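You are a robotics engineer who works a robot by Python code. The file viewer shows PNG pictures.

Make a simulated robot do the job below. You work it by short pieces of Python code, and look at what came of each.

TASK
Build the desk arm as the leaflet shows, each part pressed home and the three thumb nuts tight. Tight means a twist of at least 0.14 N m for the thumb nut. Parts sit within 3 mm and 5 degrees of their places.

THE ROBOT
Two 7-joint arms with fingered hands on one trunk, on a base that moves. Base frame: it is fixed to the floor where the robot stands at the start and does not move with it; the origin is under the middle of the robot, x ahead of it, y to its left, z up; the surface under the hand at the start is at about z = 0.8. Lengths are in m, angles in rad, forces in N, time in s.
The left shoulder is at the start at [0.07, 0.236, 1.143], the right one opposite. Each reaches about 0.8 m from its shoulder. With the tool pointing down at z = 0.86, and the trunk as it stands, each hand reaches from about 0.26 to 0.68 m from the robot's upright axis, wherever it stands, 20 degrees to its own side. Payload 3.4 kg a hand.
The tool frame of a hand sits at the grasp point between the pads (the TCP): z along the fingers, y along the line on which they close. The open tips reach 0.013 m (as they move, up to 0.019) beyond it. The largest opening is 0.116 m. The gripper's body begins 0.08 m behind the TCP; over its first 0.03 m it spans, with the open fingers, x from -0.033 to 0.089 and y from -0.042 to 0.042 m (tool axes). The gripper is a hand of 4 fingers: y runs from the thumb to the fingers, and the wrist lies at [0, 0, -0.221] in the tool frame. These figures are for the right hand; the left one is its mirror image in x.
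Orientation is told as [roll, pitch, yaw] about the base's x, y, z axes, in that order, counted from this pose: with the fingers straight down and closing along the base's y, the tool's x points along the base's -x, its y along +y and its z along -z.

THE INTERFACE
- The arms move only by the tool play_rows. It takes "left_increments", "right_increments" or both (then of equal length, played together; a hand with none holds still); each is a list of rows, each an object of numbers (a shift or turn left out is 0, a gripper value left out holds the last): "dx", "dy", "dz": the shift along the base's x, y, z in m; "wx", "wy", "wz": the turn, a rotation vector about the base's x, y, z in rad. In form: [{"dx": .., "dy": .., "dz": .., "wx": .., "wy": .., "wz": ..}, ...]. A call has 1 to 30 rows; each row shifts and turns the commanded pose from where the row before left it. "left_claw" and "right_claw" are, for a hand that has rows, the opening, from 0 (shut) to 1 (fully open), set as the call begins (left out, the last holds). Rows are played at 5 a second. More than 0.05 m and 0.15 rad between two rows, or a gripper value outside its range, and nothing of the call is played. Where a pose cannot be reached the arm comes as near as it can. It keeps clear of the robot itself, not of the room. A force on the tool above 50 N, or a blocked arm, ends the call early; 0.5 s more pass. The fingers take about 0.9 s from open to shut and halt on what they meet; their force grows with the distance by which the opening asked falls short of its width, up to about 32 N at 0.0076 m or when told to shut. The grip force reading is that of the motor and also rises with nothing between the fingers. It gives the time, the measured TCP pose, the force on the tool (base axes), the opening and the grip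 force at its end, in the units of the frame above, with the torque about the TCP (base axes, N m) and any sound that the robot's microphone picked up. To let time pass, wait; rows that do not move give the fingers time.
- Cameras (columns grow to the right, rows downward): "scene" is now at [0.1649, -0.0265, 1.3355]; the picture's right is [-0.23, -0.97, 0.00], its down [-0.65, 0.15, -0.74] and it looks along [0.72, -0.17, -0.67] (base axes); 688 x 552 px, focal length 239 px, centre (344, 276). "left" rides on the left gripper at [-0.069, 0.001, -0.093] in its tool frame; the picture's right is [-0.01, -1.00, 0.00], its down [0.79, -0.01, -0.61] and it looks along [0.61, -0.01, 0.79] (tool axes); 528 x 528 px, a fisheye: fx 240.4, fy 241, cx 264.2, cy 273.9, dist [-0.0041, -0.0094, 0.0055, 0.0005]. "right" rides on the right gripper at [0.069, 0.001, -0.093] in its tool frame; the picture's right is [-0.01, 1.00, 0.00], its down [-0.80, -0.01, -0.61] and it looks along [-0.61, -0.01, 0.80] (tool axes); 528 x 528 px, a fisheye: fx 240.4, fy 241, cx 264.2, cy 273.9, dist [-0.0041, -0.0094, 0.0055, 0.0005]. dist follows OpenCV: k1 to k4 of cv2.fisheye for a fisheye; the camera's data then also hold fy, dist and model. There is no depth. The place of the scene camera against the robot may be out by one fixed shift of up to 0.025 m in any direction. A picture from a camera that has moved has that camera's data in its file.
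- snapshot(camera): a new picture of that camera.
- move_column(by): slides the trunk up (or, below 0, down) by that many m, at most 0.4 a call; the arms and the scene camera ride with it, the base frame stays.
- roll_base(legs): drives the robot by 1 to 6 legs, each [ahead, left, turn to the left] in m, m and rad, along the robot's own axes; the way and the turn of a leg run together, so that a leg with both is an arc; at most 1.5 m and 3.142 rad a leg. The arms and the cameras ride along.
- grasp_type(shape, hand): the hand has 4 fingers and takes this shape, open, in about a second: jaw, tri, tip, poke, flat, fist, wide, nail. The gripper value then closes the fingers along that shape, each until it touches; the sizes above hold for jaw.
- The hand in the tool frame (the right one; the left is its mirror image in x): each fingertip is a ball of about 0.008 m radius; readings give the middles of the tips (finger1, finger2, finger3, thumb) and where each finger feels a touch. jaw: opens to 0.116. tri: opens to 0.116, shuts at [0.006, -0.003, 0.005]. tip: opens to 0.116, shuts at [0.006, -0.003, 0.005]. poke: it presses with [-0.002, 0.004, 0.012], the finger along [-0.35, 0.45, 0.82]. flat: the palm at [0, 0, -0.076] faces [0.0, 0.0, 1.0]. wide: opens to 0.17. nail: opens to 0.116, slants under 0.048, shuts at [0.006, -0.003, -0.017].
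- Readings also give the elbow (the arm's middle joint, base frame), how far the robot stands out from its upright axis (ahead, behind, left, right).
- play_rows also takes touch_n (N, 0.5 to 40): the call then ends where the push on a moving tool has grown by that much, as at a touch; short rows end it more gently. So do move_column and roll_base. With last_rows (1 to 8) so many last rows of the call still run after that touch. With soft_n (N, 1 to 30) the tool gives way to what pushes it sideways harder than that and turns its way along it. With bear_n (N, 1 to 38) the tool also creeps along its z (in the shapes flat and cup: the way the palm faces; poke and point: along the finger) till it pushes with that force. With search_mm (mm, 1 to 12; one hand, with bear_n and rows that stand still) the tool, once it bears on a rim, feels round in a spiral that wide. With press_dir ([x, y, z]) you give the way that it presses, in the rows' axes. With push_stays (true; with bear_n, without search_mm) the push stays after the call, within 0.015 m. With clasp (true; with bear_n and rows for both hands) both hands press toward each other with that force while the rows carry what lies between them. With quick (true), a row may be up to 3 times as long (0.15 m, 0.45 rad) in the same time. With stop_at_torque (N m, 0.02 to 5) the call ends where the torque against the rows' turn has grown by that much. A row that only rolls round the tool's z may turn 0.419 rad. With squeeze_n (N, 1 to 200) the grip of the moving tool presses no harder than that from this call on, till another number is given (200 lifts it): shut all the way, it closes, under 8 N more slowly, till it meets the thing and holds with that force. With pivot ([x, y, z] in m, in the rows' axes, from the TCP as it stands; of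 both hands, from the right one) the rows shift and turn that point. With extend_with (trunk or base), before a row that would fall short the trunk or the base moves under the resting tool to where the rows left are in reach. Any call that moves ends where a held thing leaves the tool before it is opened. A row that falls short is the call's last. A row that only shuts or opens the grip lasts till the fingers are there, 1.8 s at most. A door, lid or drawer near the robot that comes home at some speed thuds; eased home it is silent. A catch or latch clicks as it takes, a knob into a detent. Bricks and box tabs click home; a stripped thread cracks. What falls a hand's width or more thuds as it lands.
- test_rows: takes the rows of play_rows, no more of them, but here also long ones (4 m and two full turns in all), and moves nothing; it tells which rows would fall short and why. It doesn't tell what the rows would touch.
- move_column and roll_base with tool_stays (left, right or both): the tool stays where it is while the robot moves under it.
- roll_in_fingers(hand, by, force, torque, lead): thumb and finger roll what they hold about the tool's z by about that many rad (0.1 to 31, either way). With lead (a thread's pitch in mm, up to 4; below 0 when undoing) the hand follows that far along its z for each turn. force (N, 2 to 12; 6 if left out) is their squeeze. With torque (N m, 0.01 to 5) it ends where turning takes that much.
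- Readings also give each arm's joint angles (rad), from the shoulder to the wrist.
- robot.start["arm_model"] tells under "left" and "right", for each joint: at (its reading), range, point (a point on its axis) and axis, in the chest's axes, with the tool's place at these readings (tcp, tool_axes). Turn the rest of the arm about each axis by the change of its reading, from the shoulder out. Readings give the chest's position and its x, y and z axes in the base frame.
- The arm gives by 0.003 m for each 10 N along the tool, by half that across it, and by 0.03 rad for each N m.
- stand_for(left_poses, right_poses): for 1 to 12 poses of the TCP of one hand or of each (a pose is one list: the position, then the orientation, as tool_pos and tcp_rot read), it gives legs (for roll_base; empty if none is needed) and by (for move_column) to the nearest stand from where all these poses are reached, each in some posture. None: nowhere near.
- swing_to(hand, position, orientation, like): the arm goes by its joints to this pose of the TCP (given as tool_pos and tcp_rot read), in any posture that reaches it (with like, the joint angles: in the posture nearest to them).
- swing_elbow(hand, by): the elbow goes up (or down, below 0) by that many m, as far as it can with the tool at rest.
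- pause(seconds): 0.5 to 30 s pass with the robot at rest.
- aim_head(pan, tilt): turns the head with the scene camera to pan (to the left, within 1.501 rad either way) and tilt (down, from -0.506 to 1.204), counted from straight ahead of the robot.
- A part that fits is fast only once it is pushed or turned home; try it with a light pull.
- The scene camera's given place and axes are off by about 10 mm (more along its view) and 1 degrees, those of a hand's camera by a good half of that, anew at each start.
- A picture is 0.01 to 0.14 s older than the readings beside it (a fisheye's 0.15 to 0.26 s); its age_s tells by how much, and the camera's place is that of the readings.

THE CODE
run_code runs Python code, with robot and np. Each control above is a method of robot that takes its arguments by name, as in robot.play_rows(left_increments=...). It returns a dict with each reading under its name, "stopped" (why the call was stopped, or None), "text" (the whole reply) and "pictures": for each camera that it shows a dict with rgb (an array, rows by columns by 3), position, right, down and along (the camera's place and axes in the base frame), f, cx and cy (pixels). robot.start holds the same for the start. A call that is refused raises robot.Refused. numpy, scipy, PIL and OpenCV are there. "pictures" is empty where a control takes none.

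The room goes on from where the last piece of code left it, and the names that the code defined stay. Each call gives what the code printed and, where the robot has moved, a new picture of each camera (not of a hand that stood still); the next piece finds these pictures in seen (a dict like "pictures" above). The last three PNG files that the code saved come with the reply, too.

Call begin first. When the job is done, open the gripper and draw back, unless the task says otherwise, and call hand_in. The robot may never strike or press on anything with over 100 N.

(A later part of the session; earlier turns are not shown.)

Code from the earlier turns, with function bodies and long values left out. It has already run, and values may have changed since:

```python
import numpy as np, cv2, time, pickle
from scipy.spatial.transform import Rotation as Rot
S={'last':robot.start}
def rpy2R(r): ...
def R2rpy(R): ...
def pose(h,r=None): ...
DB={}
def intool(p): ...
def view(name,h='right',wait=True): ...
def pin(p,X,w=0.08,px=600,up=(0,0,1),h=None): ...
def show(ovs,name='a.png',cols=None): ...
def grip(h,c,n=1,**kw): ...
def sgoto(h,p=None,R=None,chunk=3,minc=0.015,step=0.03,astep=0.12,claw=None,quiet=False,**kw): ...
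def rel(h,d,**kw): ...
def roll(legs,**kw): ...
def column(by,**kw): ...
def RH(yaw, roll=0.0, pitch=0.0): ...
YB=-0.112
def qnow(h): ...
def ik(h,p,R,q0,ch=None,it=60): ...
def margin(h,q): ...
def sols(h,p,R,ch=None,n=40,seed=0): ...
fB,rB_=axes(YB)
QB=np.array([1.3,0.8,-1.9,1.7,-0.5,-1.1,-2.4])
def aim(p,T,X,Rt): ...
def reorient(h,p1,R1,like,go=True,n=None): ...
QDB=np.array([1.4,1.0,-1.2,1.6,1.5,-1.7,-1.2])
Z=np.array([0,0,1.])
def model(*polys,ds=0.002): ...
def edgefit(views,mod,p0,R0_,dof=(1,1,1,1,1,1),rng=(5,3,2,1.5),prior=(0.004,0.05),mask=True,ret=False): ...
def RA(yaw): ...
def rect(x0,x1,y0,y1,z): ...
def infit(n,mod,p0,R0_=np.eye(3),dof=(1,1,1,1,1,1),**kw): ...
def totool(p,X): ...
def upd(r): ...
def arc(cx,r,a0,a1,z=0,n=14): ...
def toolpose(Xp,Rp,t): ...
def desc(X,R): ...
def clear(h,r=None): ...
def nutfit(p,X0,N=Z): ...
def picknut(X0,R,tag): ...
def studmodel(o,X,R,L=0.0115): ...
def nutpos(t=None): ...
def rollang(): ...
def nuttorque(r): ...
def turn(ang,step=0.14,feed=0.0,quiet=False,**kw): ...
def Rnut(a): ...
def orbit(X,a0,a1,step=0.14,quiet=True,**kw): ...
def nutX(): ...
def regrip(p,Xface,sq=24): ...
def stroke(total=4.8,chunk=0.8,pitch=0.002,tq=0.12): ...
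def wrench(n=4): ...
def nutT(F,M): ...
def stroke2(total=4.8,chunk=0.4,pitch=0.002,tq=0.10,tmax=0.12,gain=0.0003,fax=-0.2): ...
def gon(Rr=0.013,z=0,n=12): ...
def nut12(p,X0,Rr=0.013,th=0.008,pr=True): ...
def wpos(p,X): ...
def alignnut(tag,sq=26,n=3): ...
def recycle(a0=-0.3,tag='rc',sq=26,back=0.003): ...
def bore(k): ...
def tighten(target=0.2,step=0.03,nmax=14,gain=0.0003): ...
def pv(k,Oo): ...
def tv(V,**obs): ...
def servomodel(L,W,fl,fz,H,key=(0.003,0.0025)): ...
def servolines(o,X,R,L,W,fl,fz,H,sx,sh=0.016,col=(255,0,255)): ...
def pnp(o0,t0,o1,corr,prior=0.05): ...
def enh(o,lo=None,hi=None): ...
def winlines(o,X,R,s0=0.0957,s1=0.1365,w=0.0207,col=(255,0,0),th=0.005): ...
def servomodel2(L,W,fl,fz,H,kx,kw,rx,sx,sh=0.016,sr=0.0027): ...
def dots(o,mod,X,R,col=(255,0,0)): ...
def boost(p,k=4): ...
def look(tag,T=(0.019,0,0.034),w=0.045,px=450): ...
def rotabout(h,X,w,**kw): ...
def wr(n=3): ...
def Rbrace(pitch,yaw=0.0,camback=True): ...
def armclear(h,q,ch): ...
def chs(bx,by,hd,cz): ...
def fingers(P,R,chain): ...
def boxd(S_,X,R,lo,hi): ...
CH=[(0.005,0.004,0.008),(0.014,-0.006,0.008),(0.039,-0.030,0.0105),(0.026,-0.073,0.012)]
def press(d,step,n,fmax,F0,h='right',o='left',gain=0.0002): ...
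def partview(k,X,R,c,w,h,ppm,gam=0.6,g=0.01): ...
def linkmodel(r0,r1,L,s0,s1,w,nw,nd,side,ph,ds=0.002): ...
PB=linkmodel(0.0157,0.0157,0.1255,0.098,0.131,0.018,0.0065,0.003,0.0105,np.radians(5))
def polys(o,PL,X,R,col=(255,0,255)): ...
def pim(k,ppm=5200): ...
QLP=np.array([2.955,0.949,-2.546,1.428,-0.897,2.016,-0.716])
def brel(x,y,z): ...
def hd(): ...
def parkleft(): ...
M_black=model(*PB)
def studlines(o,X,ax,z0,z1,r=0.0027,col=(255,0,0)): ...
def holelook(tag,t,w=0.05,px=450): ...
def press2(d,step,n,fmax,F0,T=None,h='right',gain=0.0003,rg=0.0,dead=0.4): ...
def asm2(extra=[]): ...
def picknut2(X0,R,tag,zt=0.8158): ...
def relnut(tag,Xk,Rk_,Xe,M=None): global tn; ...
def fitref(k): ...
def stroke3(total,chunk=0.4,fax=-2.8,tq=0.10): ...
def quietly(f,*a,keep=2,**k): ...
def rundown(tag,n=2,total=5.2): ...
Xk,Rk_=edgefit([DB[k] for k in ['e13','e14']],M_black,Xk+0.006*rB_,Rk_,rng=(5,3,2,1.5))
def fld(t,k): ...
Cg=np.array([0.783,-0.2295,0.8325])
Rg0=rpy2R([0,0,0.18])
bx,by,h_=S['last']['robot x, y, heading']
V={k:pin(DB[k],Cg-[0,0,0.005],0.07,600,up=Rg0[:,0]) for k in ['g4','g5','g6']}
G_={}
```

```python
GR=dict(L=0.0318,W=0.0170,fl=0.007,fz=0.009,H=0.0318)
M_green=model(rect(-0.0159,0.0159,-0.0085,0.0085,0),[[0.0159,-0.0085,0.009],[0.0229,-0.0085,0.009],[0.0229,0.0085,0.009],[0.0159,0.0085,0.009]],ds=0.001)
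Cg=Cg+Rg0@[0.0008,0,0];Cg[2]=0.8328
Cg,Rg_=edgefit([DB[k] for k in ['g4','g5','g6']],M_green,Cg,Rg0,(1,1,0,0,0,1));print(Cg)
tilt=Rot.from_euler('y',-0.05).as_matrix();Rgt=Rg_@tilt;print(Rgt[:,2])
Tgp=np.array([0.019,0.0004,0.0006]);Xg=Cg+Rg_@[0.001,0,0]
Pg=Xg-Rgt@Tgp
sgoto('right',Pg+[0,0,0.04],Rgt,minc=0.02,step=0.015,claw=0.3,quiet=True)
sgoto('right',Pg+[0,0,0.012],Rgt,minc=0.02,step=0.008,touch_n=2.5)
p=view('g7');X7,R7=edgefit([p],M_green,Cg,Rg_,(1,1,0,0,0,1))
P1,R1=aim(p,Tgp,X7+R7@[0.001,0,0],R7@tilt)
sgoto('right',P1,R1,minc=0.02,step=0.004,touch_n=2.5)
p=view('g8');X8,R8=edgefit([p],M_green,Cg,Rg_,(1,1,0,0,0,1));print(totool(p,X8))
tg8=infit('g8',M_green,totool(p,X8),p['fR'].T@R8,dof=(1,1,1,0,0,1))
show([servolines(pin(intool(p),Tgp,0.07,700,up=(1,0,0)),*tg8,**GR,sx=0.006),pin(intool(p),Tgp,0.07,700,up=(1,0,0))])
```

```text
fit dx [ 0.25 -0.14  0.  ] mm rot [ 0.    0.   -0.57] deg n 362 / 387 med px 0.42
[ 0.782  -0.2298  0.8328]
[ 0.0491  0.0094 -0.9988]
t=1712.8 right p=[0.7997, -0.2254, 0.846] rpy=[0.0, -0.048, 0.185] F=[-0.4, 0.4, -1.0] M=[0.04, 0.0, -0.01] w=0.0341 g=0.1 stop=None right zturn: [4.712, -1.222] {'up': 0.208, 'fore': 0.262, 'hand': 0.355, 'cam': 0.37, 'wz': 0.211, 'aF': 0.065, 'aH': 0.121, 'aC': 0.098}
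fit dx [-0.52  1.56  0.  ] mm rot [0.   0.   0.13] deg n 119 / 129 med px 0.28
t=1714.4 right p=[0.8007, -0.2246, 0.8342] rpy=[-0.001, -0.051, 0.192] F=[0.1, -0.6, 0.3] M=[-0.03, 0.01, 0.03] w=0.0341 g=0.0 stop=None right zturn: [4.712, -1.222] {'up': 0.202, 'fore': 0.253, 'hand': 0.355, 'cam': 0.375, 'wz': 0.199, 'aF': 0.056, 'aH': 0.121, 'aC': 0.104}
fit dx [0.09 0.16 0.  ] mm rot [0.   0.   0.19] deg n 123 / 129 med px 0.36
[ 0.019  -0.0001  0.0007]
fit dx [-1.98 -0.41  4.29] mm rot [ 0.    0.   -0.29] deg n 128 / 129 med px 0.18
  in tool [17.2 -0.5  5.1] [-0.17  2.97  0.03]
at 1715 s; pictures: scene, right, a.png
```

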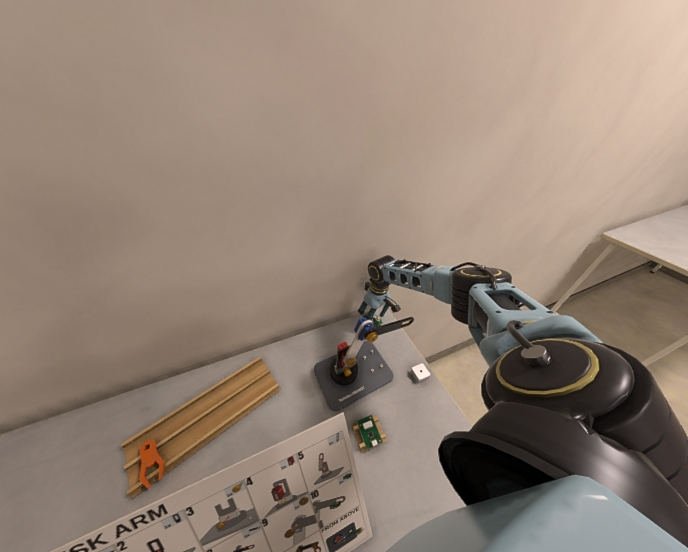

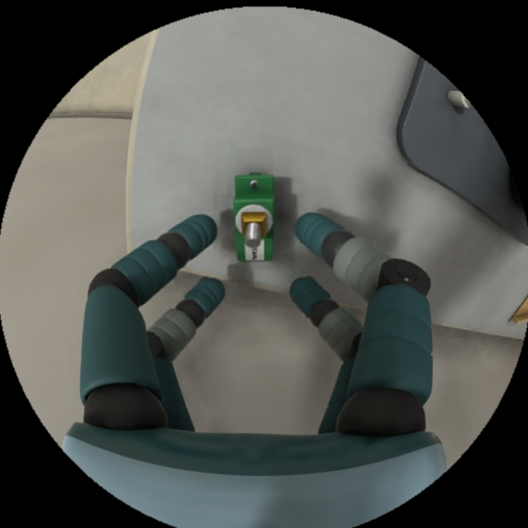

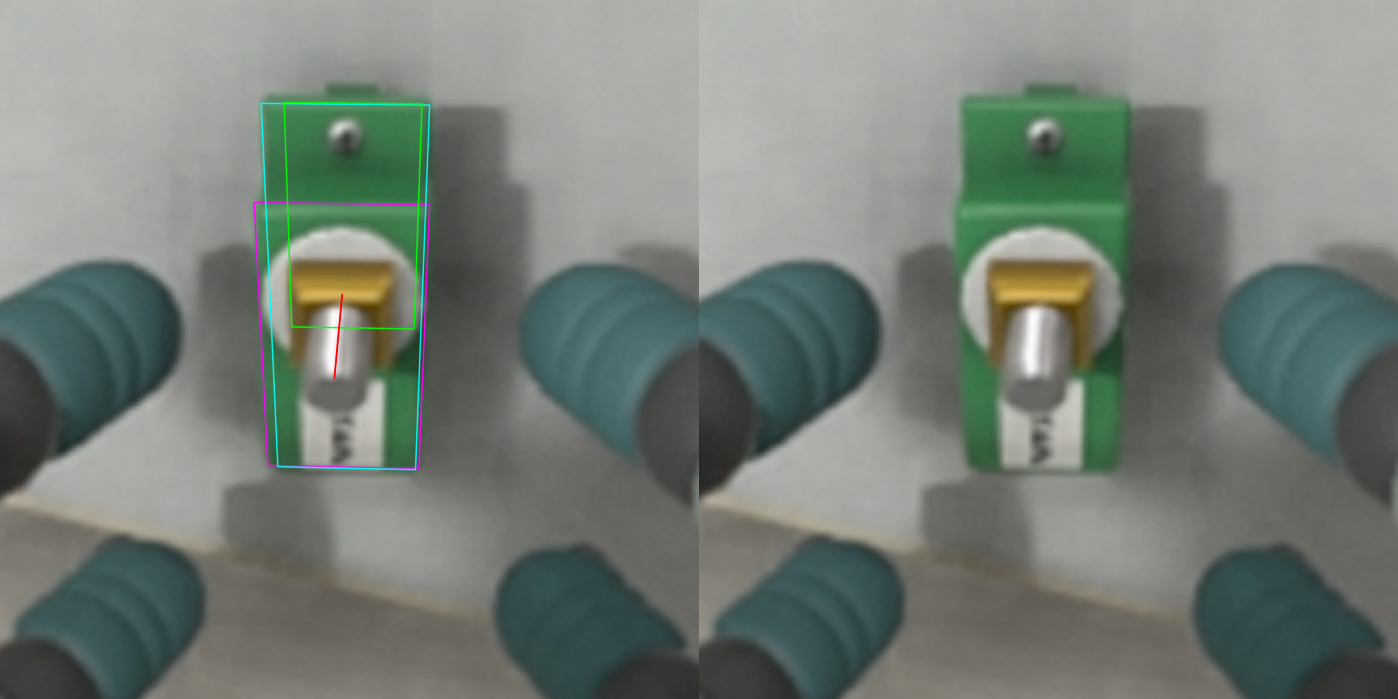

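```python
ks=['k14','k16','k17','bl18','bl24','e14']
V={k:pin(DB[k],Cg-[0,0,0.005],0.07,600) for k in ks}
show([servolines(V[k],Cg,Rg_,**GR,sx=0.006) for k in ks],cols=3)
```

```text
at 1715 s; pictures: a.png
```

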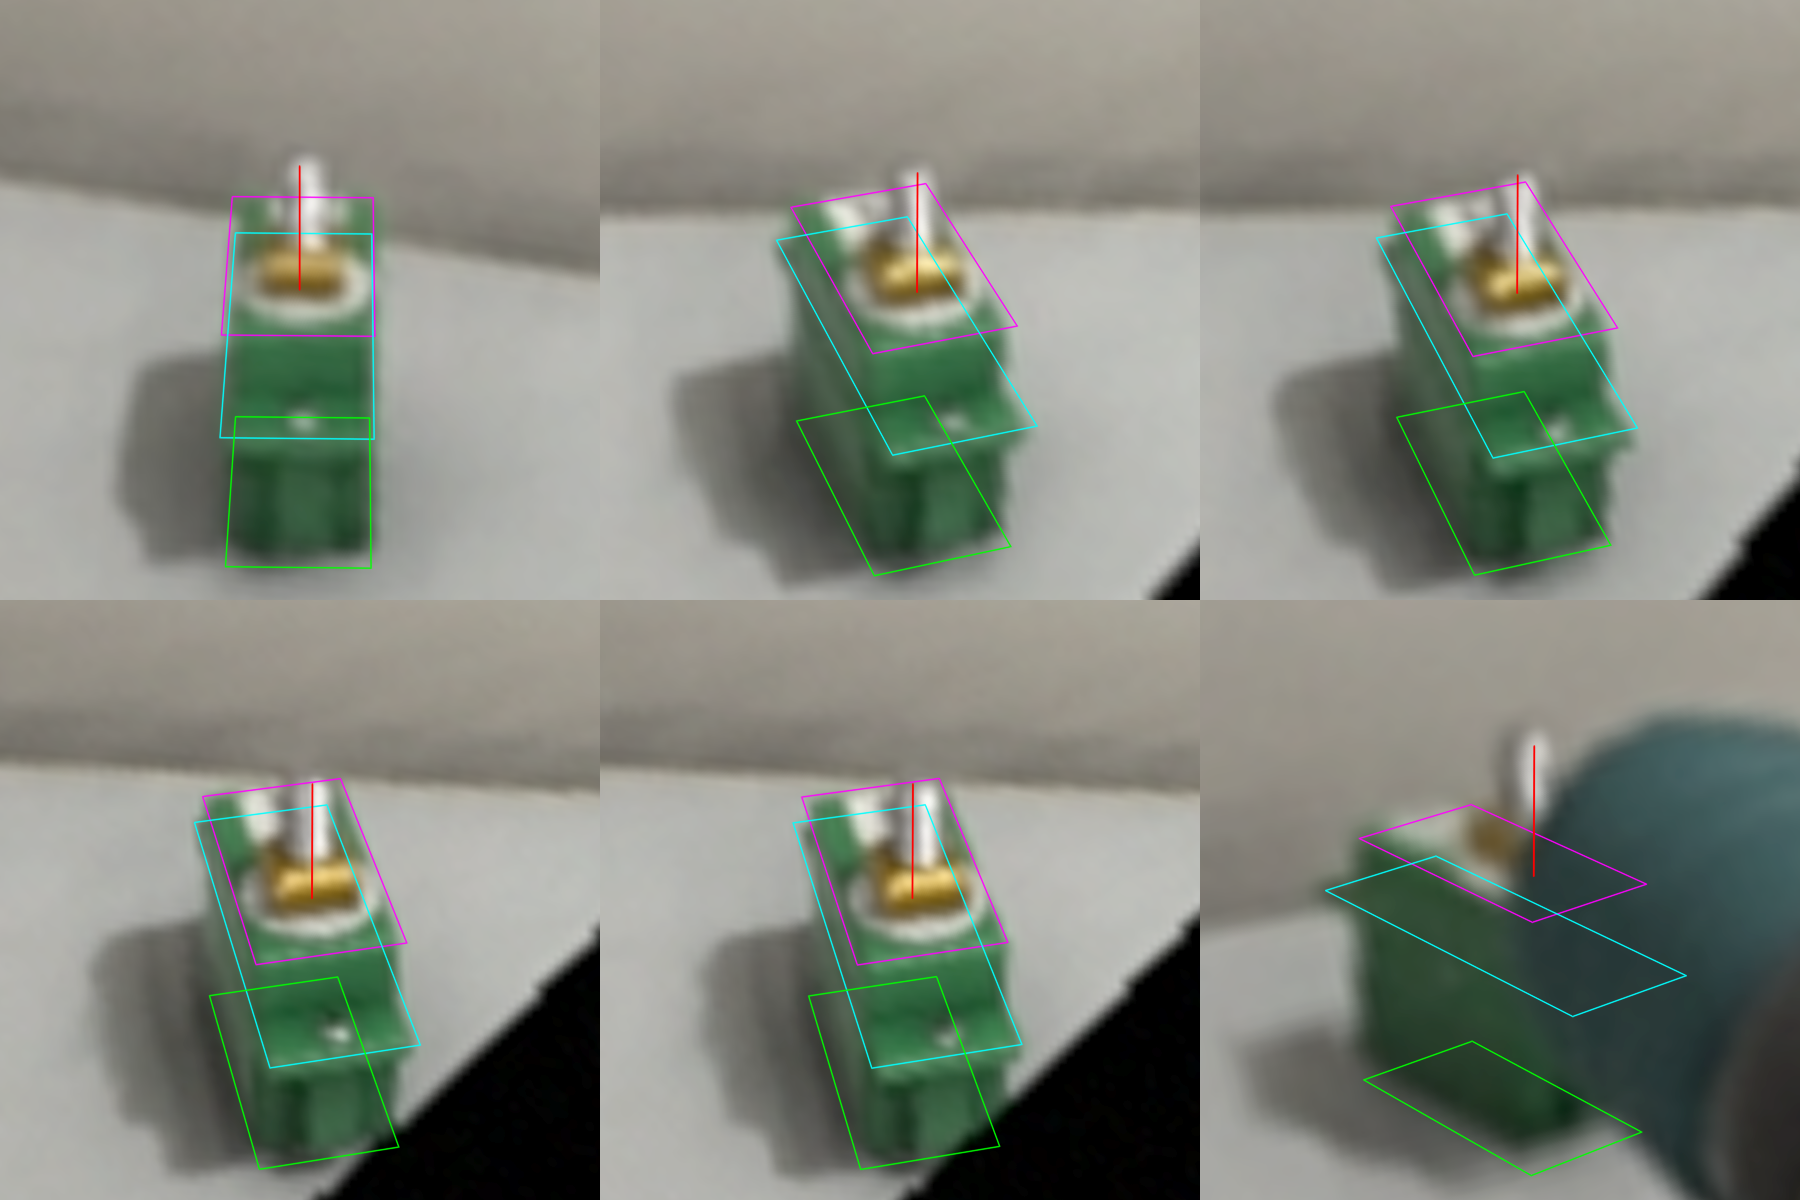

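```python
rel('right',p['fR']@np.array([-0.0003,-0.0005,0.0011]),touch_n=2.5,quiet=True)
p=view('g9')
r=grip('right',0.0,n=8,squeeze_n=26);print(r['right_fingertips'])
rel('right',[0,0,0.032],step=0.008)
p=view('g10');print(S['last']['right_fingertips'])
show([pin(intool(DB[k]),Tgp,0.07,700,up=(1,0,0)) for k in ['g9','g10']])
```

```text
t=1718.2 right p=[0.8015, -0.2245, 0.8337] rpy=[-0.002, -0.051, 0.192] F=[-0.1, -0.5, -0.4] M=[0.0, -0.05, 0.02] w=0.0097 g=26.3 stop=None left_mean force: [-0.13, -0.01, 0.01] | right_mean force: [0.24, -0.13, 0.37] | right_touch: [[0.0191, 0.0085, 0.0048], -, -, [0.018, -0.0082, 0.0039]] | right zturn: [4.712, -1.222]
[[0.0183, 0.0121, 0.0055], [-0.0185, 0.0043, 0.0025], [-0.0194, -0.0037, 0.0027], [0.018, -0.0133, 0.0036]]
t=1719.6 right p=[0.7999, -0.2256, 0.8675] rpy=[-0.002, -0.051, 0.192] F=[-0.8, -0.9, 0.0] M=[-0.01, 0.03, 0.0] w=0.0097 g=26.0 stop=None right_touch: [[0.0191, 0.0086, 0.0042], -, -, [0.0183, -0.0078, 0.0033]] | right zturn: [4.538, -1.396]
[[0.0183, 0.0121, 0.0055], [-0.0185, 0.0043, 0.0025], [-0.0194, -0.0037, 0.0027], [0.018, -0.0133, 0.0036]]
at 1720 s; pictures: scene, right, a.png
```

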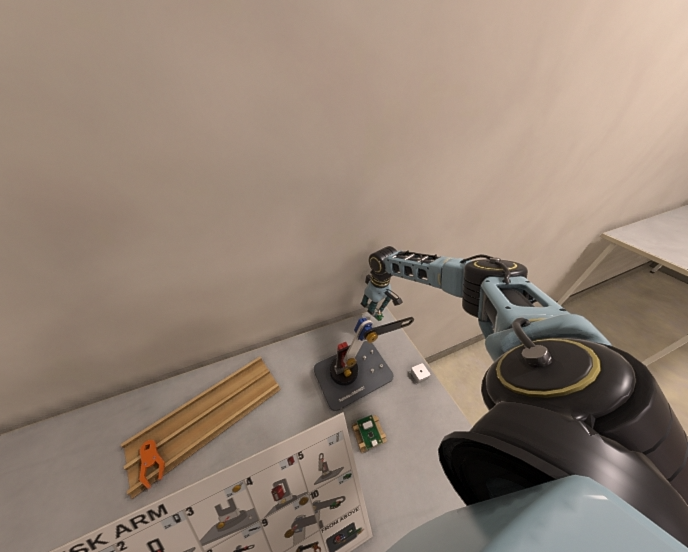

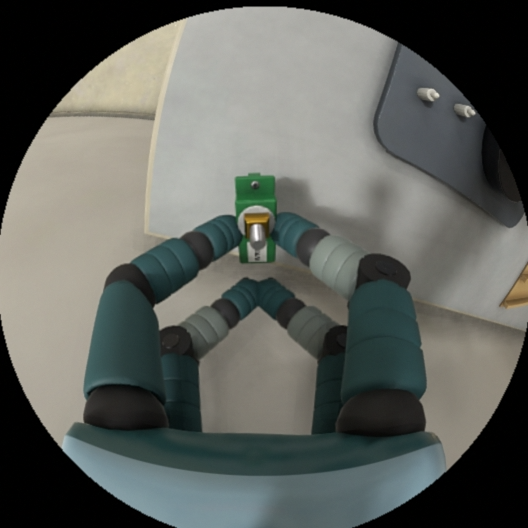

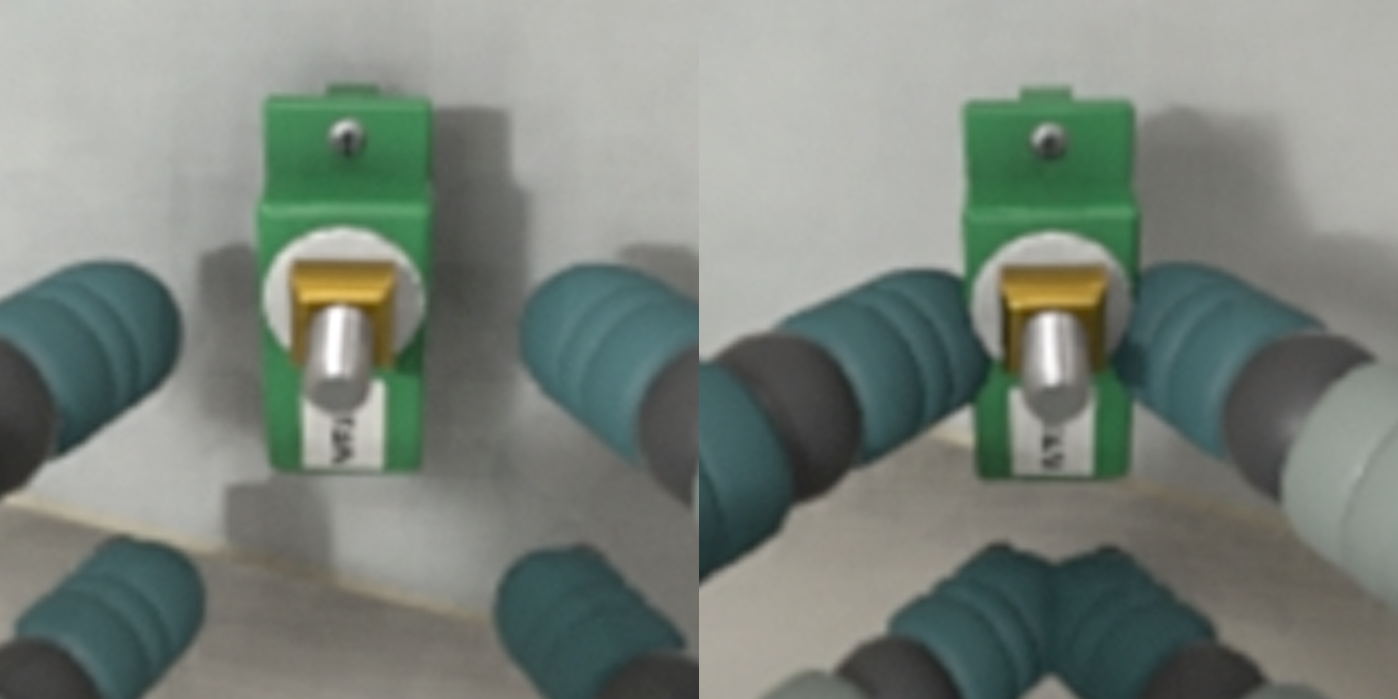

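```python
p9=DB['g9'];X9,R9=edgefit([p9],M_green,Cg-[0,0,0.0005],Rg_,(1,1,0,0,0,1));t9=(totool(p9,X9),p9['fR'].T@R9);print(t9[0])
o9=pin(intool(p9),Tgp,0.07,700,up=(1,0,0));o10=pin(intool(DB['g10']),Tgp,0.07,700,up=(1,0,0))
tg,Mg=pnp(o9,t9,o10,[((328,87),(321,89),0.026),((379,88),(372,89),0.026),((265,97),(263,102),0.0105),((432,99),(435,100),0.0105),((347,137),(349,140),0.008),((259,205),(263,209),0),((433,207),(439,208),0),((271,471),(278,479),0),((422,472),(431,477),0),((336,392),(356,400),-0.016),((292,261),(302,267),-0.001),((394,262),(405,266),-0.001)])
print(np.round(Mg*1000,1))
sgoto('right',[0.785,-0.245,0.95],None,minc=0.02,quiet=True)
sgoto('right',[0.775,-0.245,1.17],None,minc=0.02,quiet=True)
sgoto('right',brel(0.42,-0.36,1.18),None,minc=0.02,quiet=True)
Rwn=Rk_.copy();Xwg=Xk+Rk_@[0.1145,0,0]
def Rdown(tiltr=0.0,camback=True):
    z=-Z*np.cos(tiltr)+rB_*np.sin(tiltr);x=fB*(-1 if camback else 1);return np.column_stack([x,np.cross(z,x),z])
Pbg=Xk+Rk_@[0.070,-0.002,0.013+0.019]
for st in [(0.18,0.17,-0.7,1.35),(0.18,0.17,-0.8,1.35),(0.2,0.17,-0.7,1.35)]:
    ch=chs(*st);print(st)
    for cb in [True,False]:
        s=sols('left',Pbg,Rdown(0.0,cb),ch,n=24);s=sorted(s,key=lambda q:np.abs(q-QLP).sum())
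        for q in s[:2]: print('  L',cb,np.round(q,2),round(margin('left',q).min(),2),*armclear('left',q,ch))
    Pt,Rt=toolpose(Xwg-0.012*fB,RH(YB,np.radians(102.5)),tg)
    q,e=ik('right',Pt,Rt,QB+[0,0,0,0,0,0,1.8],ch);print('  R',np.round(q,2),round(e,4),*armclear('right',q,ch))
```

```text
fit dx [-0.17  0.2   0.  ] mm rot [0.   0.   0.27] deg n 125 / 129 med px 0.27
[ 0.0187 -0.0001  0.0012]
pnp [18.9  0.8 -0.3] [ 3.01  3.   -0.02] res 0.22
[[ 18.9  -3.   26. ]
 [ 18.9   2.7  26. ]
 [ 22.4  -8.4  10.5]
 [ 22.5   8.1  10.5]
 [ 19.4  -0.2   8. ]
 [ 15.4  -8.1   0. ]
 [ 15.6   8.1   0. ]
 [-15.6  -8.    0. ]
 [-15.2   8.4   0. ]
 [  5.3  -0.1 -16. ]
 [ 10.2  -5.   -1. ]
 [ 10.3   4.7  -1. ]]
(0.18, 0.17, -0.7, 1.35)
  L True [ 1.78 -0.05 -2.54  0.93 -0.69  1.02 -0.3 ] 0.03 0.23 0.23 0.208 [0.57 0.11 1.38]
  L True [ 1.79 -0.06 -2.57  0.93 -0.66  1.01 -0.32] 0.0 0.231 0.231 0.208 [0.57 0.11 1.39]
  L False [ 1.79 -0.06 -2.57  0.92 -0.66  1.01  2.83] 0.0 0.231 0.231 0.208 [0.57 0.11 1.39]
  L False [ 0.85 -0.38  0.04  0.92 -0.29 -1.8  -0.71] 0.02 0.067 0.087 0.208 [0.48 0.1  1.2 ]
  R [ 1.15  0.44 -2.11  1.46 -1.19 -0.84 -0.34] 0.0 0.405 0.197 0.182 [ 0.19 -0.27  1.23]
(0.18, 0.17, -0.8, 1.35)
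  L True [ 1.84  0.14 -2.5   1.13 -0.83  0.97 -0.19] 0.07 0.232 0.241 0.208 [0.6  0.11 1.4 ]
  L True [ 1.86  0.11 -2.57  1.13 -0.74  0.94 -0.22] 0.0 0.234 0.243 0.208 [0.59 0.1  1.41]
  L False [ 1.86  0.11 -2.57  1.13 -0.74  0.94  2.92] 0.0 0.234 0.243 0.208 [0.59 0.1  1.41]
  L False [ 0.76 -0.15 -0.16  1.13  0.   -1.9  -0.58] 0.1 0.034 0.054 0.208 [0.51 0.11 1.17]
  R [ 1.15  0.31 -2.11  1.35 -1.24 -0.78 -0.27] 0.0 0.403 0.197 0.182 [ 0.18 -0.26  1.23]
(0.2, 0.17, -0.7, 1.35)
  L True [ 1.82 -0.06 -2.53  1.02 -0.71  0.99 -0.24] 0.03 0.23 0.237 0.208 [0.59 0.11 1.4 ]
  L True [ 1.83 -0.08 -2.57  1.02 -0.66  0.97 -0.26] 0.0 0.231 0.238 0.208 [0.59 0.11 1.4 ]
  L False [ 1.83 -0.07 -2.57  1.02 -0.66  0.97  2.89] 0.0 0.231 0.238 0.208 [0.59 0.11 1.4 ]
  L False [ 0.78 -0.4  -0.01  1.02 -0.28 -1.84 -0.68] 0.0 0.055 0.075 0.208 [0.49 0.1  1.19]
  R [ 1.15  0.5  -2.12  1.53 -1.21 -0.86 -0.36] 0.0 0.402 0.197 0.182 [ 0.2  -0.28  1.23]
at 1727 s; pictures: scene, right
```

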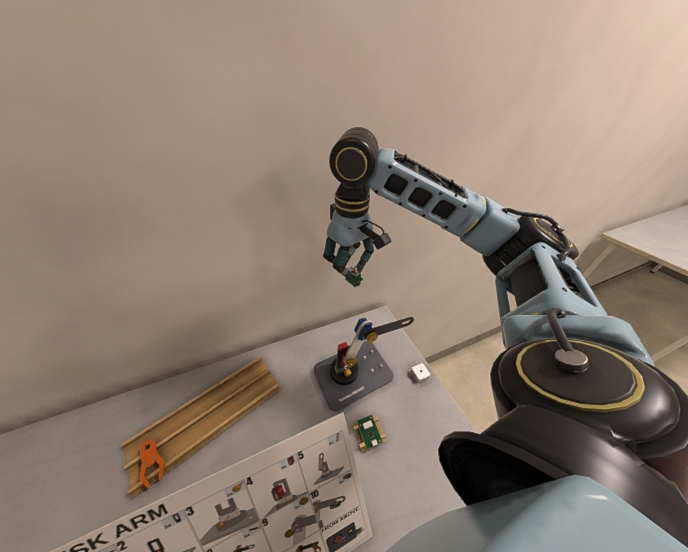

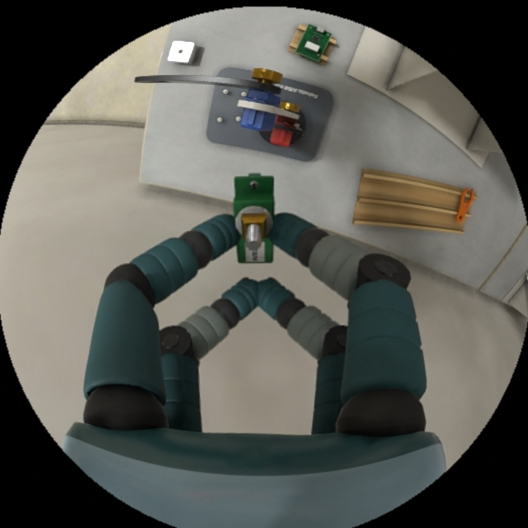

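```python
column(1.35-S['last']['chest position'][2])
bx,by,h_=S['last']['robot x, y, heading'];dx,dy=0.18-bx,0.17-by
roll([[dx*np.cos(h_)+dy*np.sin(h_),-dx*np.sin(h_)+dy*np.cos(h_),0],[0,0,-0.8-h_]])
upd(robot.aim_head(pan=0.25,tilt=0.7))
print(pose('right')[0],pose('left')[0])
Rbk=RH(YB,np.radians(102.5),-0.02)
Pt,Rt=toolpose(Xwg-0.075*fB,Rbk,tg)
reorient('right',[0.48,-0.28,1.08],Rt,np.array([1.15,0.31,-2.11,1.35,-1.24,-0.78,-0.27]))
sgoto('right',Pt+[0,0,0.045],Rt,quiet=True);view('g11')
sgoto('right',Pt+[0,0,-0.045]-0.04*rB_,Rt);view('g12')
Xk,Rk_=edgefit([DB[k] for k in ['g11','g12']],M_black,Xk,Rbk,rng=(5,3,2,1.5));print(desc(Xk,Rk_))
show([polys(pin(DB[k],Xk+Rk_@[0.07,0,0],0.2,800),PB,Xk,Rk_) for k in ['g11','g12']])
```

```text
chest [0.2227, 0.174, 1.3477] None right_touch: [[0.0192, 0.0078, 0.0039], -, -, [0.0175, -0.0097, 0.0044]]
base [0.1802, 0.1658, -0.802] None right_touch: [[0.0191, 0.0078, 0.0037], -, -, [0.0181, -0.0082, 0.0035]]
[ 0.2185 -0.3831  1.2153] [0.7296 0.1679 1.4158]
q1 [ 1.41  0.88 -2.27  1.78 -1.56 -0.77 -0.03] err 0.0
leaf 0.271 asm 0.172 wrist z 1.059 right hand would fall short: row 12, 13, 14, 15 (row 12: joint 3, 6 at its end (1 is at the shoulder); short by 0.007 m and 0.087 rad; another posture of the arm reaches the last pose; with extend_with the robot looks for a place from which the rows are in reach)
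Traceback (most recent call last):
  File "code201", line 8, in <module>
    reorient('right',[0.48,-0.28,1.08],Rt,np.array([1.15,0.31,-2.11,1.35,-1.24,-0.78,-0.27]))
    ~~~~~~~~^^^^^^^^^^^^^^^^^^^^^^^^^^^^^^^^^^^^^^^^^^^^^^^^^^^^^^^^^^^^^^^^^^^^^^^^^^^^^^^^^
  File "code44", line 16, in reorient
    assert 'every row is in reach' in t and dm>0.12 and da>0.12
           ^^^^^^^^^^^^^^^^^^^^^^^^^^^^^^^^^^^^^^^^^^^^^^^^^^^^
AssertionError
at 1735 s; pictures: scene, right, left
```

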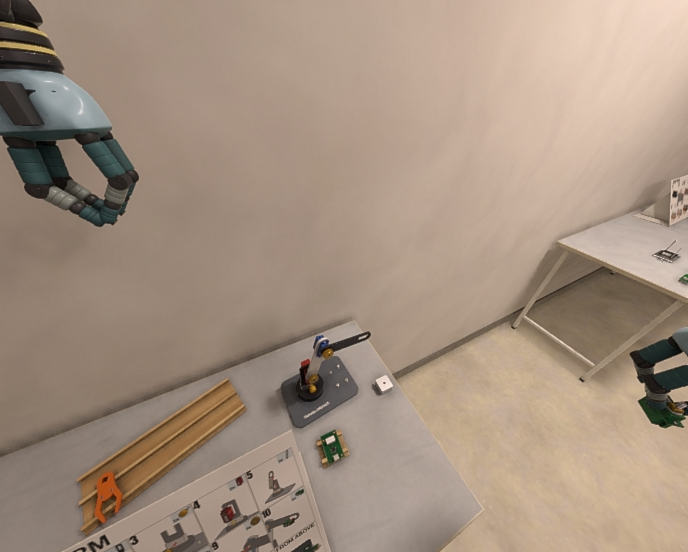

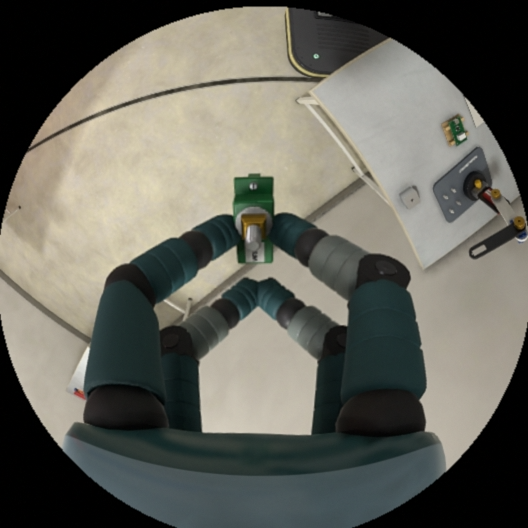

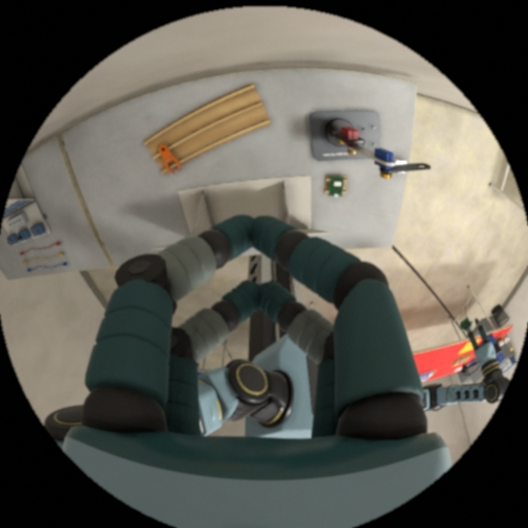

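```python
M_green2=model([[0.012,-0.0082,0],[0.0155,-0.0082,0],[0.0155,0.0082,0],[0.012,0.0082,0]],[[-0.008,-0.0082,0],[-0.0154,-0.0082,0],[-0.0154,0.0082,0],[-0.008,0.0082,0]],
  [[0.017,-0.0083,0.009],[0.0225,-0.0083,0.009],[0.0225,0.0083,0.009],[0.017,0.0083,0.009]],arc(0.0056,0.0029,np.pi/2,3*np.pi/2,-0.015,8),[[0.0056,0.003,-0.015],[0.0056,0.003,-0.008]],[[0.0056,-0.003,-0.015],[0.0056,-0.003,-0.008]],arc(0.0056,0.008,-1.2,1.2,-0.0007,10),ds=0.0006)
def drawmod(o,mod,X,R,col=(255,0,255)):
    for a,b in zip(X+mod[0]@R.T,mod[1]@R.T): o.line([a-0.0002*b,a+0.0002*b],col)
    return o
p=view('g13');print(S['last']['right_fingertips'],qnow('right'),R2rpy(pose('right')[1]))
ovs=[]
for k,t0 in [('g9',t9),('g10',tg),('g13',(tg[0],tg[1]@Rot.from_euler('y',-0.12).as_matrix()))]:
    t=infit(k,M_green2,*t0,rng=(4,3,2,1.5,1.5),prior=(0.002,0.1));ovs.append(drawmod(pin(intool(DB[k]),Tgp,0.06,600,up=(1,0,0)),M_green2,*t))
show(ovs)
```

```text
[[0.0193, 0.0125, 0.0038], [-0.0185, 0.0043, 0.0025], [-0.0194, -0.0037, 0.0027], [0.018, -0.0142, 0.0035]] [ 1.059  1.283 -0.705  1.962  1.541 -1.925 -0.901] [-0.003 -0.052 -0.869]
fit dx [ 0.71 -0.05 -0.71] mm rot [-0.19  2.14 -0.15] deg n 207 / 210 med px 0.27
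  in tool [19.4 -0.1  0.4] [-0.37  5.12  0.25]
fit dx [ 0.63  0.04 -0.84] mm rot [ 0.52  1.81 -0.34] deg n 202 / 210 med px 0.26
  in tool [19.5  0.8 -1.2] [ 3.52  4.82 -0.33]
fit dx [-0.08 -0.64  0.25] mm rot [2.75 7.96 0.99] deg n 192 / 210 med px 0.28
  in tool [18.8  0.1 -0.1] [5.73 4.06 1.09]
at 1735 s; pictures: scene, a.png
```

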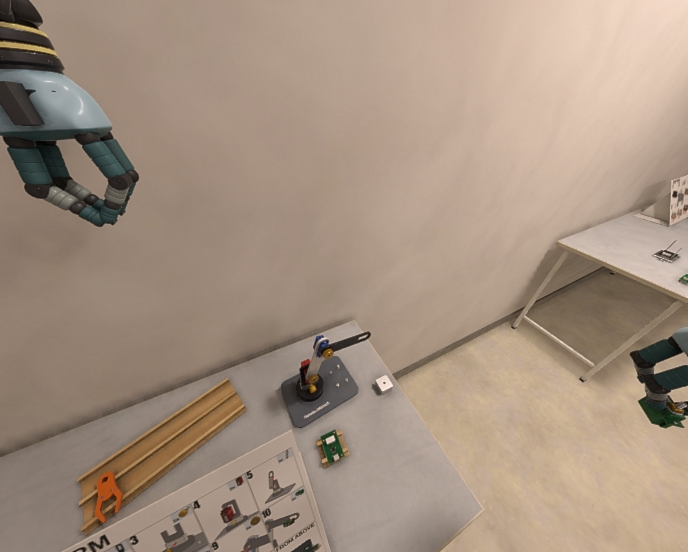

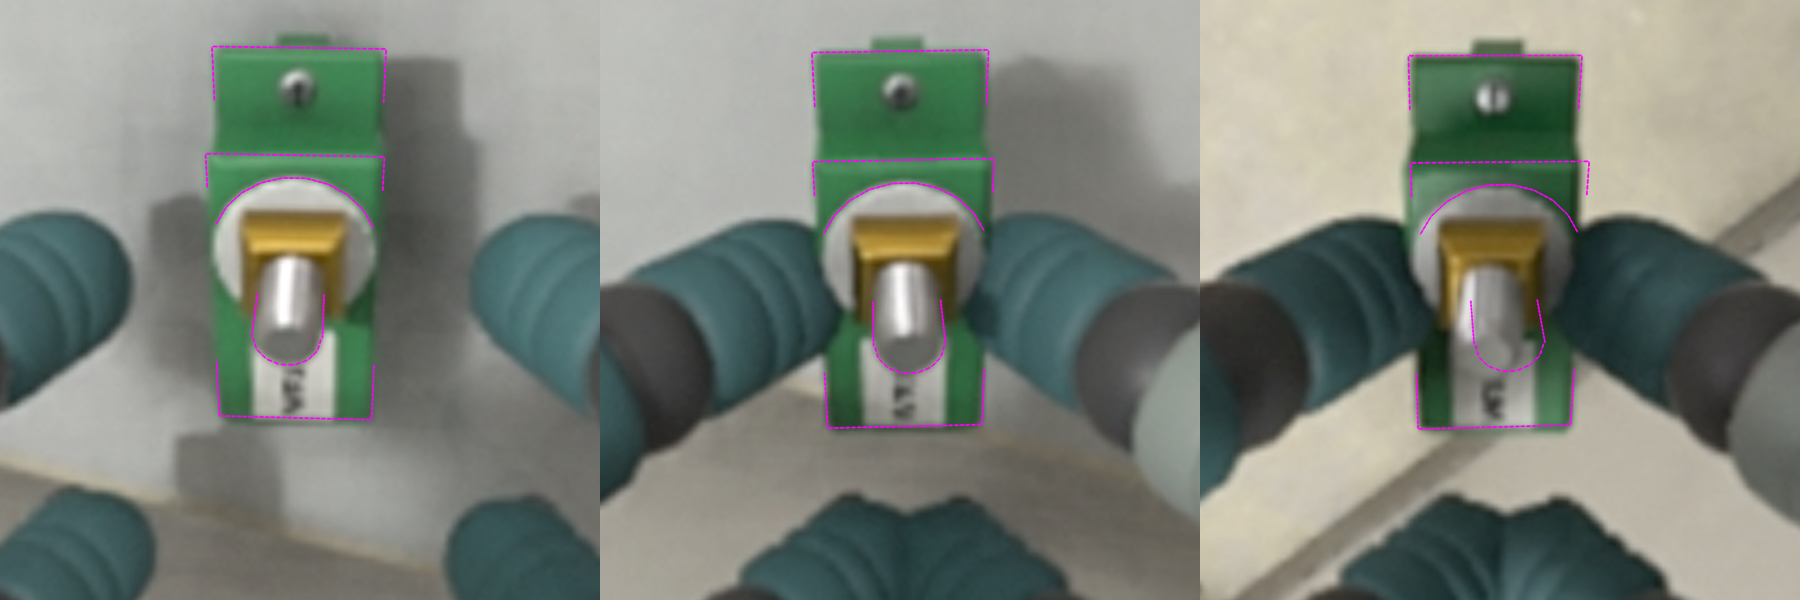

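```python
sgoto('right',[0.40,-0.32,1.05],rpy2R([0,0,-0.7]))
QBG=np.array([1.15,0.31,-2.11,1.35,-1.24,-0.78,-0.27])
for tgt in [[0.50,-0.26,1.06],[0.46,-0.30,1.02],[0.52,-0.25,1.0]]:
    reorient('right',tgt,Rt,QBG,go=False)
```

```text
t=1739.9 right p=[0.4, -0.3211, 1.0487] rpy=[0.0, 0.001, -0.7] F=[-1.1, -0.8, -0.9] M=[-0.01, -0.01, -0.03] w=0.0092 g=26.3 stop=None right_touch: [[0.0188, 0.0081, 0.0042], -, -, [0.0175, -0.0089, 0.004]] | right zturn: [4.014, -2.094] {'up': 0.455, 'fore': 0.389, 'hand': 0.341, 'cam': 0.348, 'wz': 0.414, 'aF': 0.303, 'aH': 0.241, 'aC': 0.288}
q1 [ 1.35  0.78 -2.24  1.72 -1.5  -0.8  -0.1 ] err 0.0001
leaf 0.205 asm 0.14 wrist z 1.03 every row is in reach
q1 [ 1.29  0.8  -2.32  1.56 -1.68 -0.92  0.11] err 0.0
leaf 0.191 asm 0.188 wrist z 0.981 every row is in reach
q1 [ 1.19  0.6  -2.24  1.46 -1.51 -0.89 -0.04] err 0.0
leaf 0.172 asm 0.115 wrist z 0.982 every row is in reach
at 1740 s; pictures: scene, right
```

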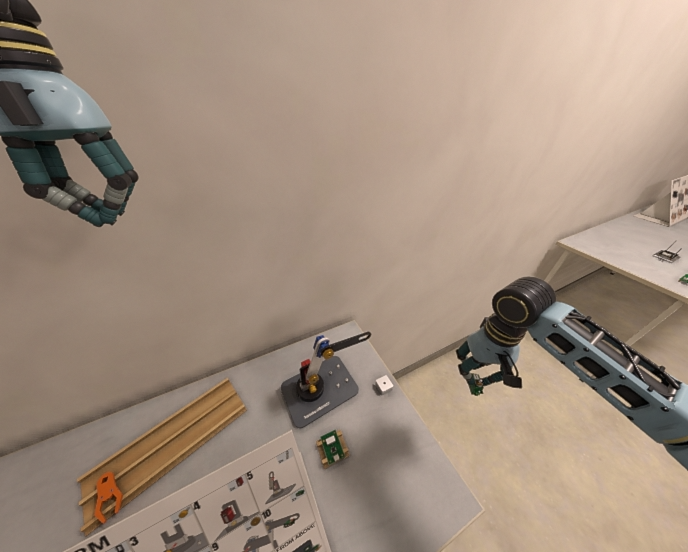

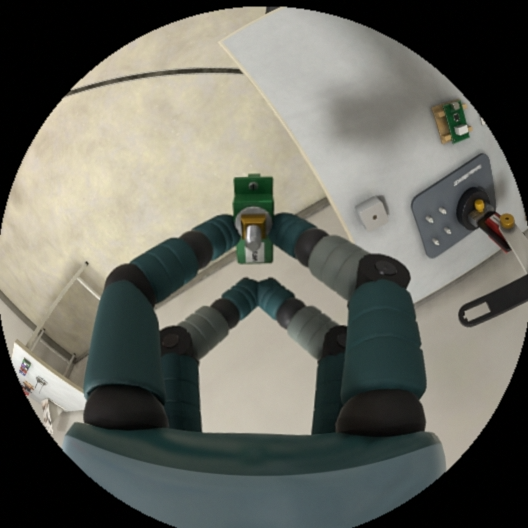

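```python
reorient('right',[0.50,-0.25,1.06],Rt,QBG)
sgoto('right',Pt+[0,0,0.045],Rt,quiet=True);view('g11')
sgoto('right',Pt+[0,0,-0.045]-0.04*rB_,Rt);view('g12')
Xk,Rk_=edgefit([DB[k] for k in ['g11','g12']],M_black,Xk,Rbk,rng=(5,3,2,1.5));print(desc(Xk,Rk_))
t=infit('g12',M_green2,tg[0],tg[1]@Rot.from_euler('x',-0.04).as_matrix(),rng=(3,2,1.5,1.5),prior=(0.002,0.05))
show([polys(pin(DB[k],Xk+Rk_@[0.07,0,0],0.2,650),PB,Xk,Rk_) for k in ['g11','g12']]+[drawmod(pin(intool(DB['g12']),Tgp,0.06,650,up=(1,0,0)),M_green2,*t)])
```

```text
q1 [ 1.34  0.78 -2.24  1.75 -1.47 -0.81 -0.14] err 0.0001
leaf 0.206 asm 0.137 wrist z 1.034 every row is in reach
t=1748.7 right p=[0.4985, -0.2493, 1.0616] rpy=[-1.547, -0.213, 1.598] F=[-0.5, -0.4, -0.6] M=[-0.07, 0.0, 0.02] w=0.0092 g=26.2 stop=None right_touch: [[0.0187, 0.0086, 0.0039], -, -, [0.0181, -0.0091, 0.0037]] | right zturn: [3.142, -2.793]
[ 1.295  0.813 -2.175  1.765 -1.497 -0.768 -0.166]
t=1752.9 right p=[0.5533, -0.1265, 0.9729] rpy=[-1.552, -0.22, 1.592] F=[0.6, 0.0, 0.0] M=[0.02, 0.02, -0.02] w=0.0092 g=26.0 stop=None right_touch: [[0.019, 0.0079, 0.0049], -, -, [0.0178, -0.0087, 0.0042]] | right zturn: [3.316, -2.618] {'up': 0.412, 'fore': 0.171, 'hand': 0.141, 'cam': 0.234, 'wz': 0.121, 'aF': 0.248, 'aH': 0.143, 'aC': 0.147}
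fit dx [ 0.14 -0.6  -0.99] mm rot [ 1.06 -0.79  0.15] deg n 388 / 504 med px 0.33
r=40.8 d=-49.2 z=1036.6 roll=102.62 pitch_up=-1.04 yaw_left=2.18
fit dx [-0.16 -1.17 -0.22] mm rot [-0.07  0.6  -0.48] deg n 207 / 210 med px 0.22
  in tool [18.7 -0.4 -0.5] [ 0.64  3.6  -0.43]
at 1753 s; pictures: scene, right, a.png
```

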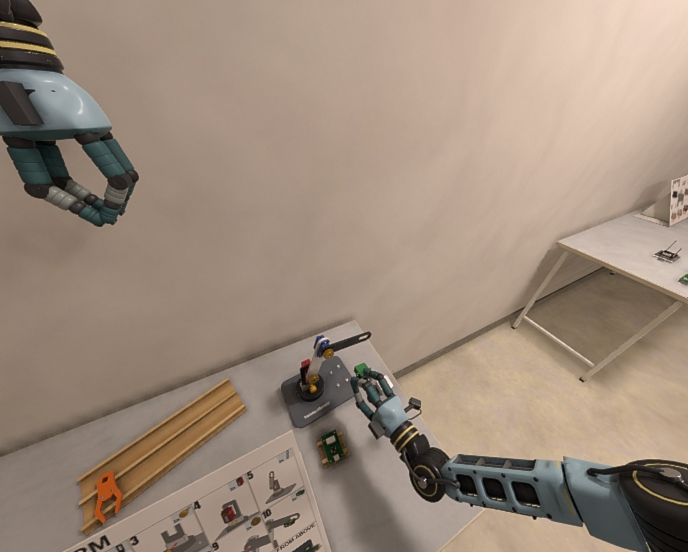

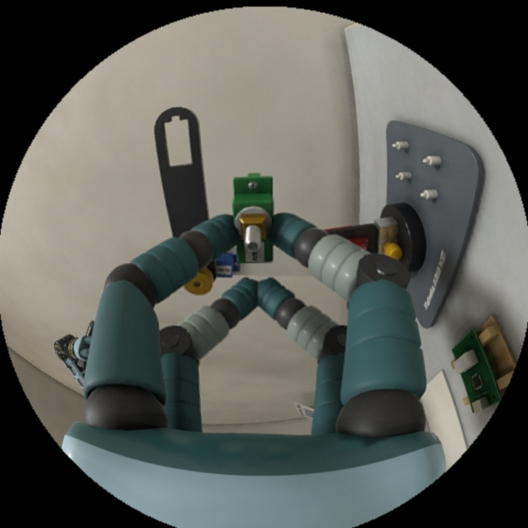

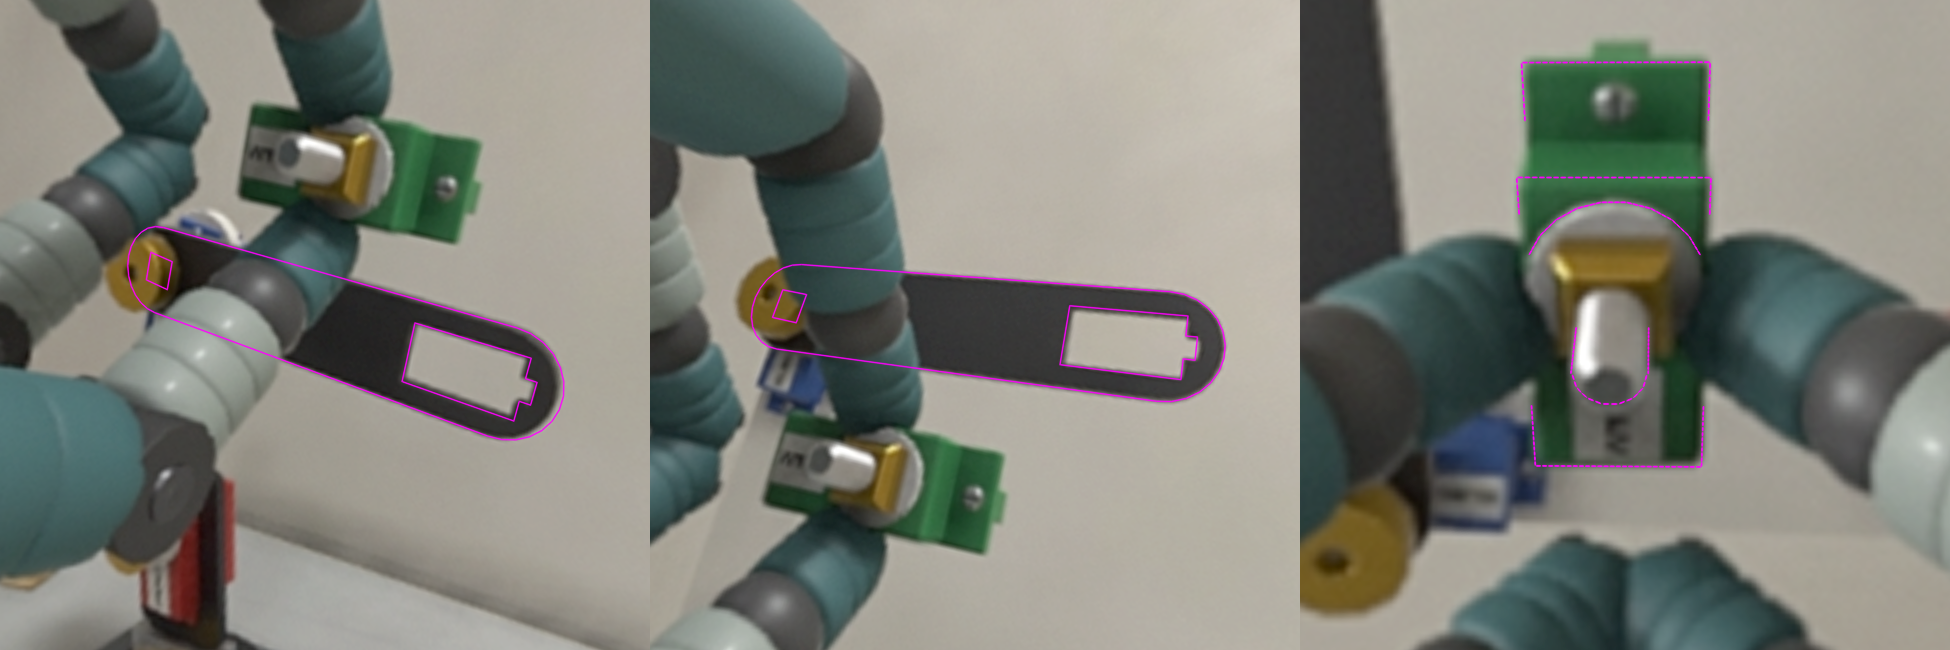

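```python
tg=t
Rwl=RH(YB,np.radians(17.5),-0.025);Xwl=Xk+Rwl@[-0.125,0,0.018];print(desc(Xwl,Rwl))
def Rdown2(tr,td):
    z=-Z+rB_*tr-fB*td;z/=np.linalg.norm(z);x=-Rk_[:,2];x=x-(x@z)*z;x/=np.linalg.norm(x);return np.column_stack([x,np.cross(z,x),z])
for tr in [0.0,0.1,-0.1]:
  for s0,y0 in [(0.072,-0.002),(0.078,-0.004),(0.082,-0.006)]:
    R_=Rdown2(tr,0.08);P_=Xk+Rk_@[s0,y0,0.013]-R_@[0.019,0,0.004];S_=fingers(P_,R_,CH)
    print(tr,s0,y0,'green',boxd(S_,Xk,Rk_,[0.098,-0.009,0],[0.134,0.009,0.021]),'white',boxd(S_,Xwl,Rwl,[0,-0.017,0],[0.144,0.017,0.005]),'blue',boxd(S_,Xwl,Rwl,[0.095,-0.01,-0.012],[0.143,0.01,0.025]),'link',boxd(S_,Xk,Rk_,[0,-0.016,0],[0.14,0.016,0.005]))
RBg=Rdown2(0.05,0.08);Pbg=Xk+Rk_@[0.074,-0.003,0.013]-RBg@[0.019,0,0.004]
QLG=np.array([1.6,0.3,-2.0,1.13,-1.1,1.1,-0.1])
reorient('left',Pbg+0.02*fB+[0,0,0.13],RBg,QLG,go=False)
```

```text
r=3.3 d=-28.3 z=917.9 roll=17.51 pitch_up=1.37 yaw_left=0.43
0.0 0.072 -0.002 green (np.float64(7.0), [86, -19, 15]) white (np.float64(1.6), [154, 24, -1]) blue (np.float64(7.2), [154, 24, -1]) link (np.float64(-0.0), [77, -3, 13])
0.0 0.078 -0.004 green (np.float64(3.2), [89, -15, 14]) white (np.float64(7.3), [156, 30, -1]) blue (np.float64(13.4), [156, 30, -1]) link (np.float64(-0.0), [83, -5, 13])
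0.0 0.082 -0.006 green (np.float64(0.7), [91, -14, 14]) white (np.float64(11.7), [159, 34, -1]) blue (np.float64(17.8), [159, 34, -1]) link (np.float64(0.0), [87, -7, 13])
0.1 0.072 -0.002 green (np.float64(9.2), [84, -20, 15]) white (np.float64(-3.2), [149, 22, -1]) blue (np.float64(3.1), [149, 22, -1]) link (np.float64(-0.0), [67, 0, 13])
0.1 0.078 -0.004 green (np.float64(4.6), [87, -14, 14]) white (np.float64(2.8), [151, 28, -1]) blue (np.float64(9.4), [151, 28, -1]) link (np.float64(-0.0), [73, -2, 13])
0.1 0.082 -0.006 green (np.float64(1.7), [89, -13, 14]) white (np.float64(7.3), [154, 32, -1]) blue (np.float64(13.9), [154, 32, -1]) link (np.float64(-0.0), [77, -4, 13])
-0.1 0.072 -0.002 green (np.float64(4.8), [88, -17, 15]) white (np.float64(6.7), [158, 26, -1]) blue (np.float64(12.0), [158, 26, -1]) link (np.float64(0.0), [67, -1, 13])
-0.1 0.078 -0.004 green (np.float64(1.8), [90, -14, 14]) white (np.float64(12.2), [161, 32, -1]) blue (np.float64(18.0), [161, 32, -1]) link (np.float64(-0.0), [73, -3, 13])
-0.1 0.082 -0.006 green (np.float64(-0.4), [91, -13, 14]) white (np.float64(16.5), [163, 36, -1]) blue (np.float64(22.4), [163, 36, -1]) link (np.float64(-0.0), [77, -5, 13])
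q1 [ 1.87  0.4  -2.    1.13 -1.1   1.39 -0.17] err 0.0
leaf 0.275 asm 0.119 wrist z 1.405 every row is in reach
at 1753 s; pictures: scene
```

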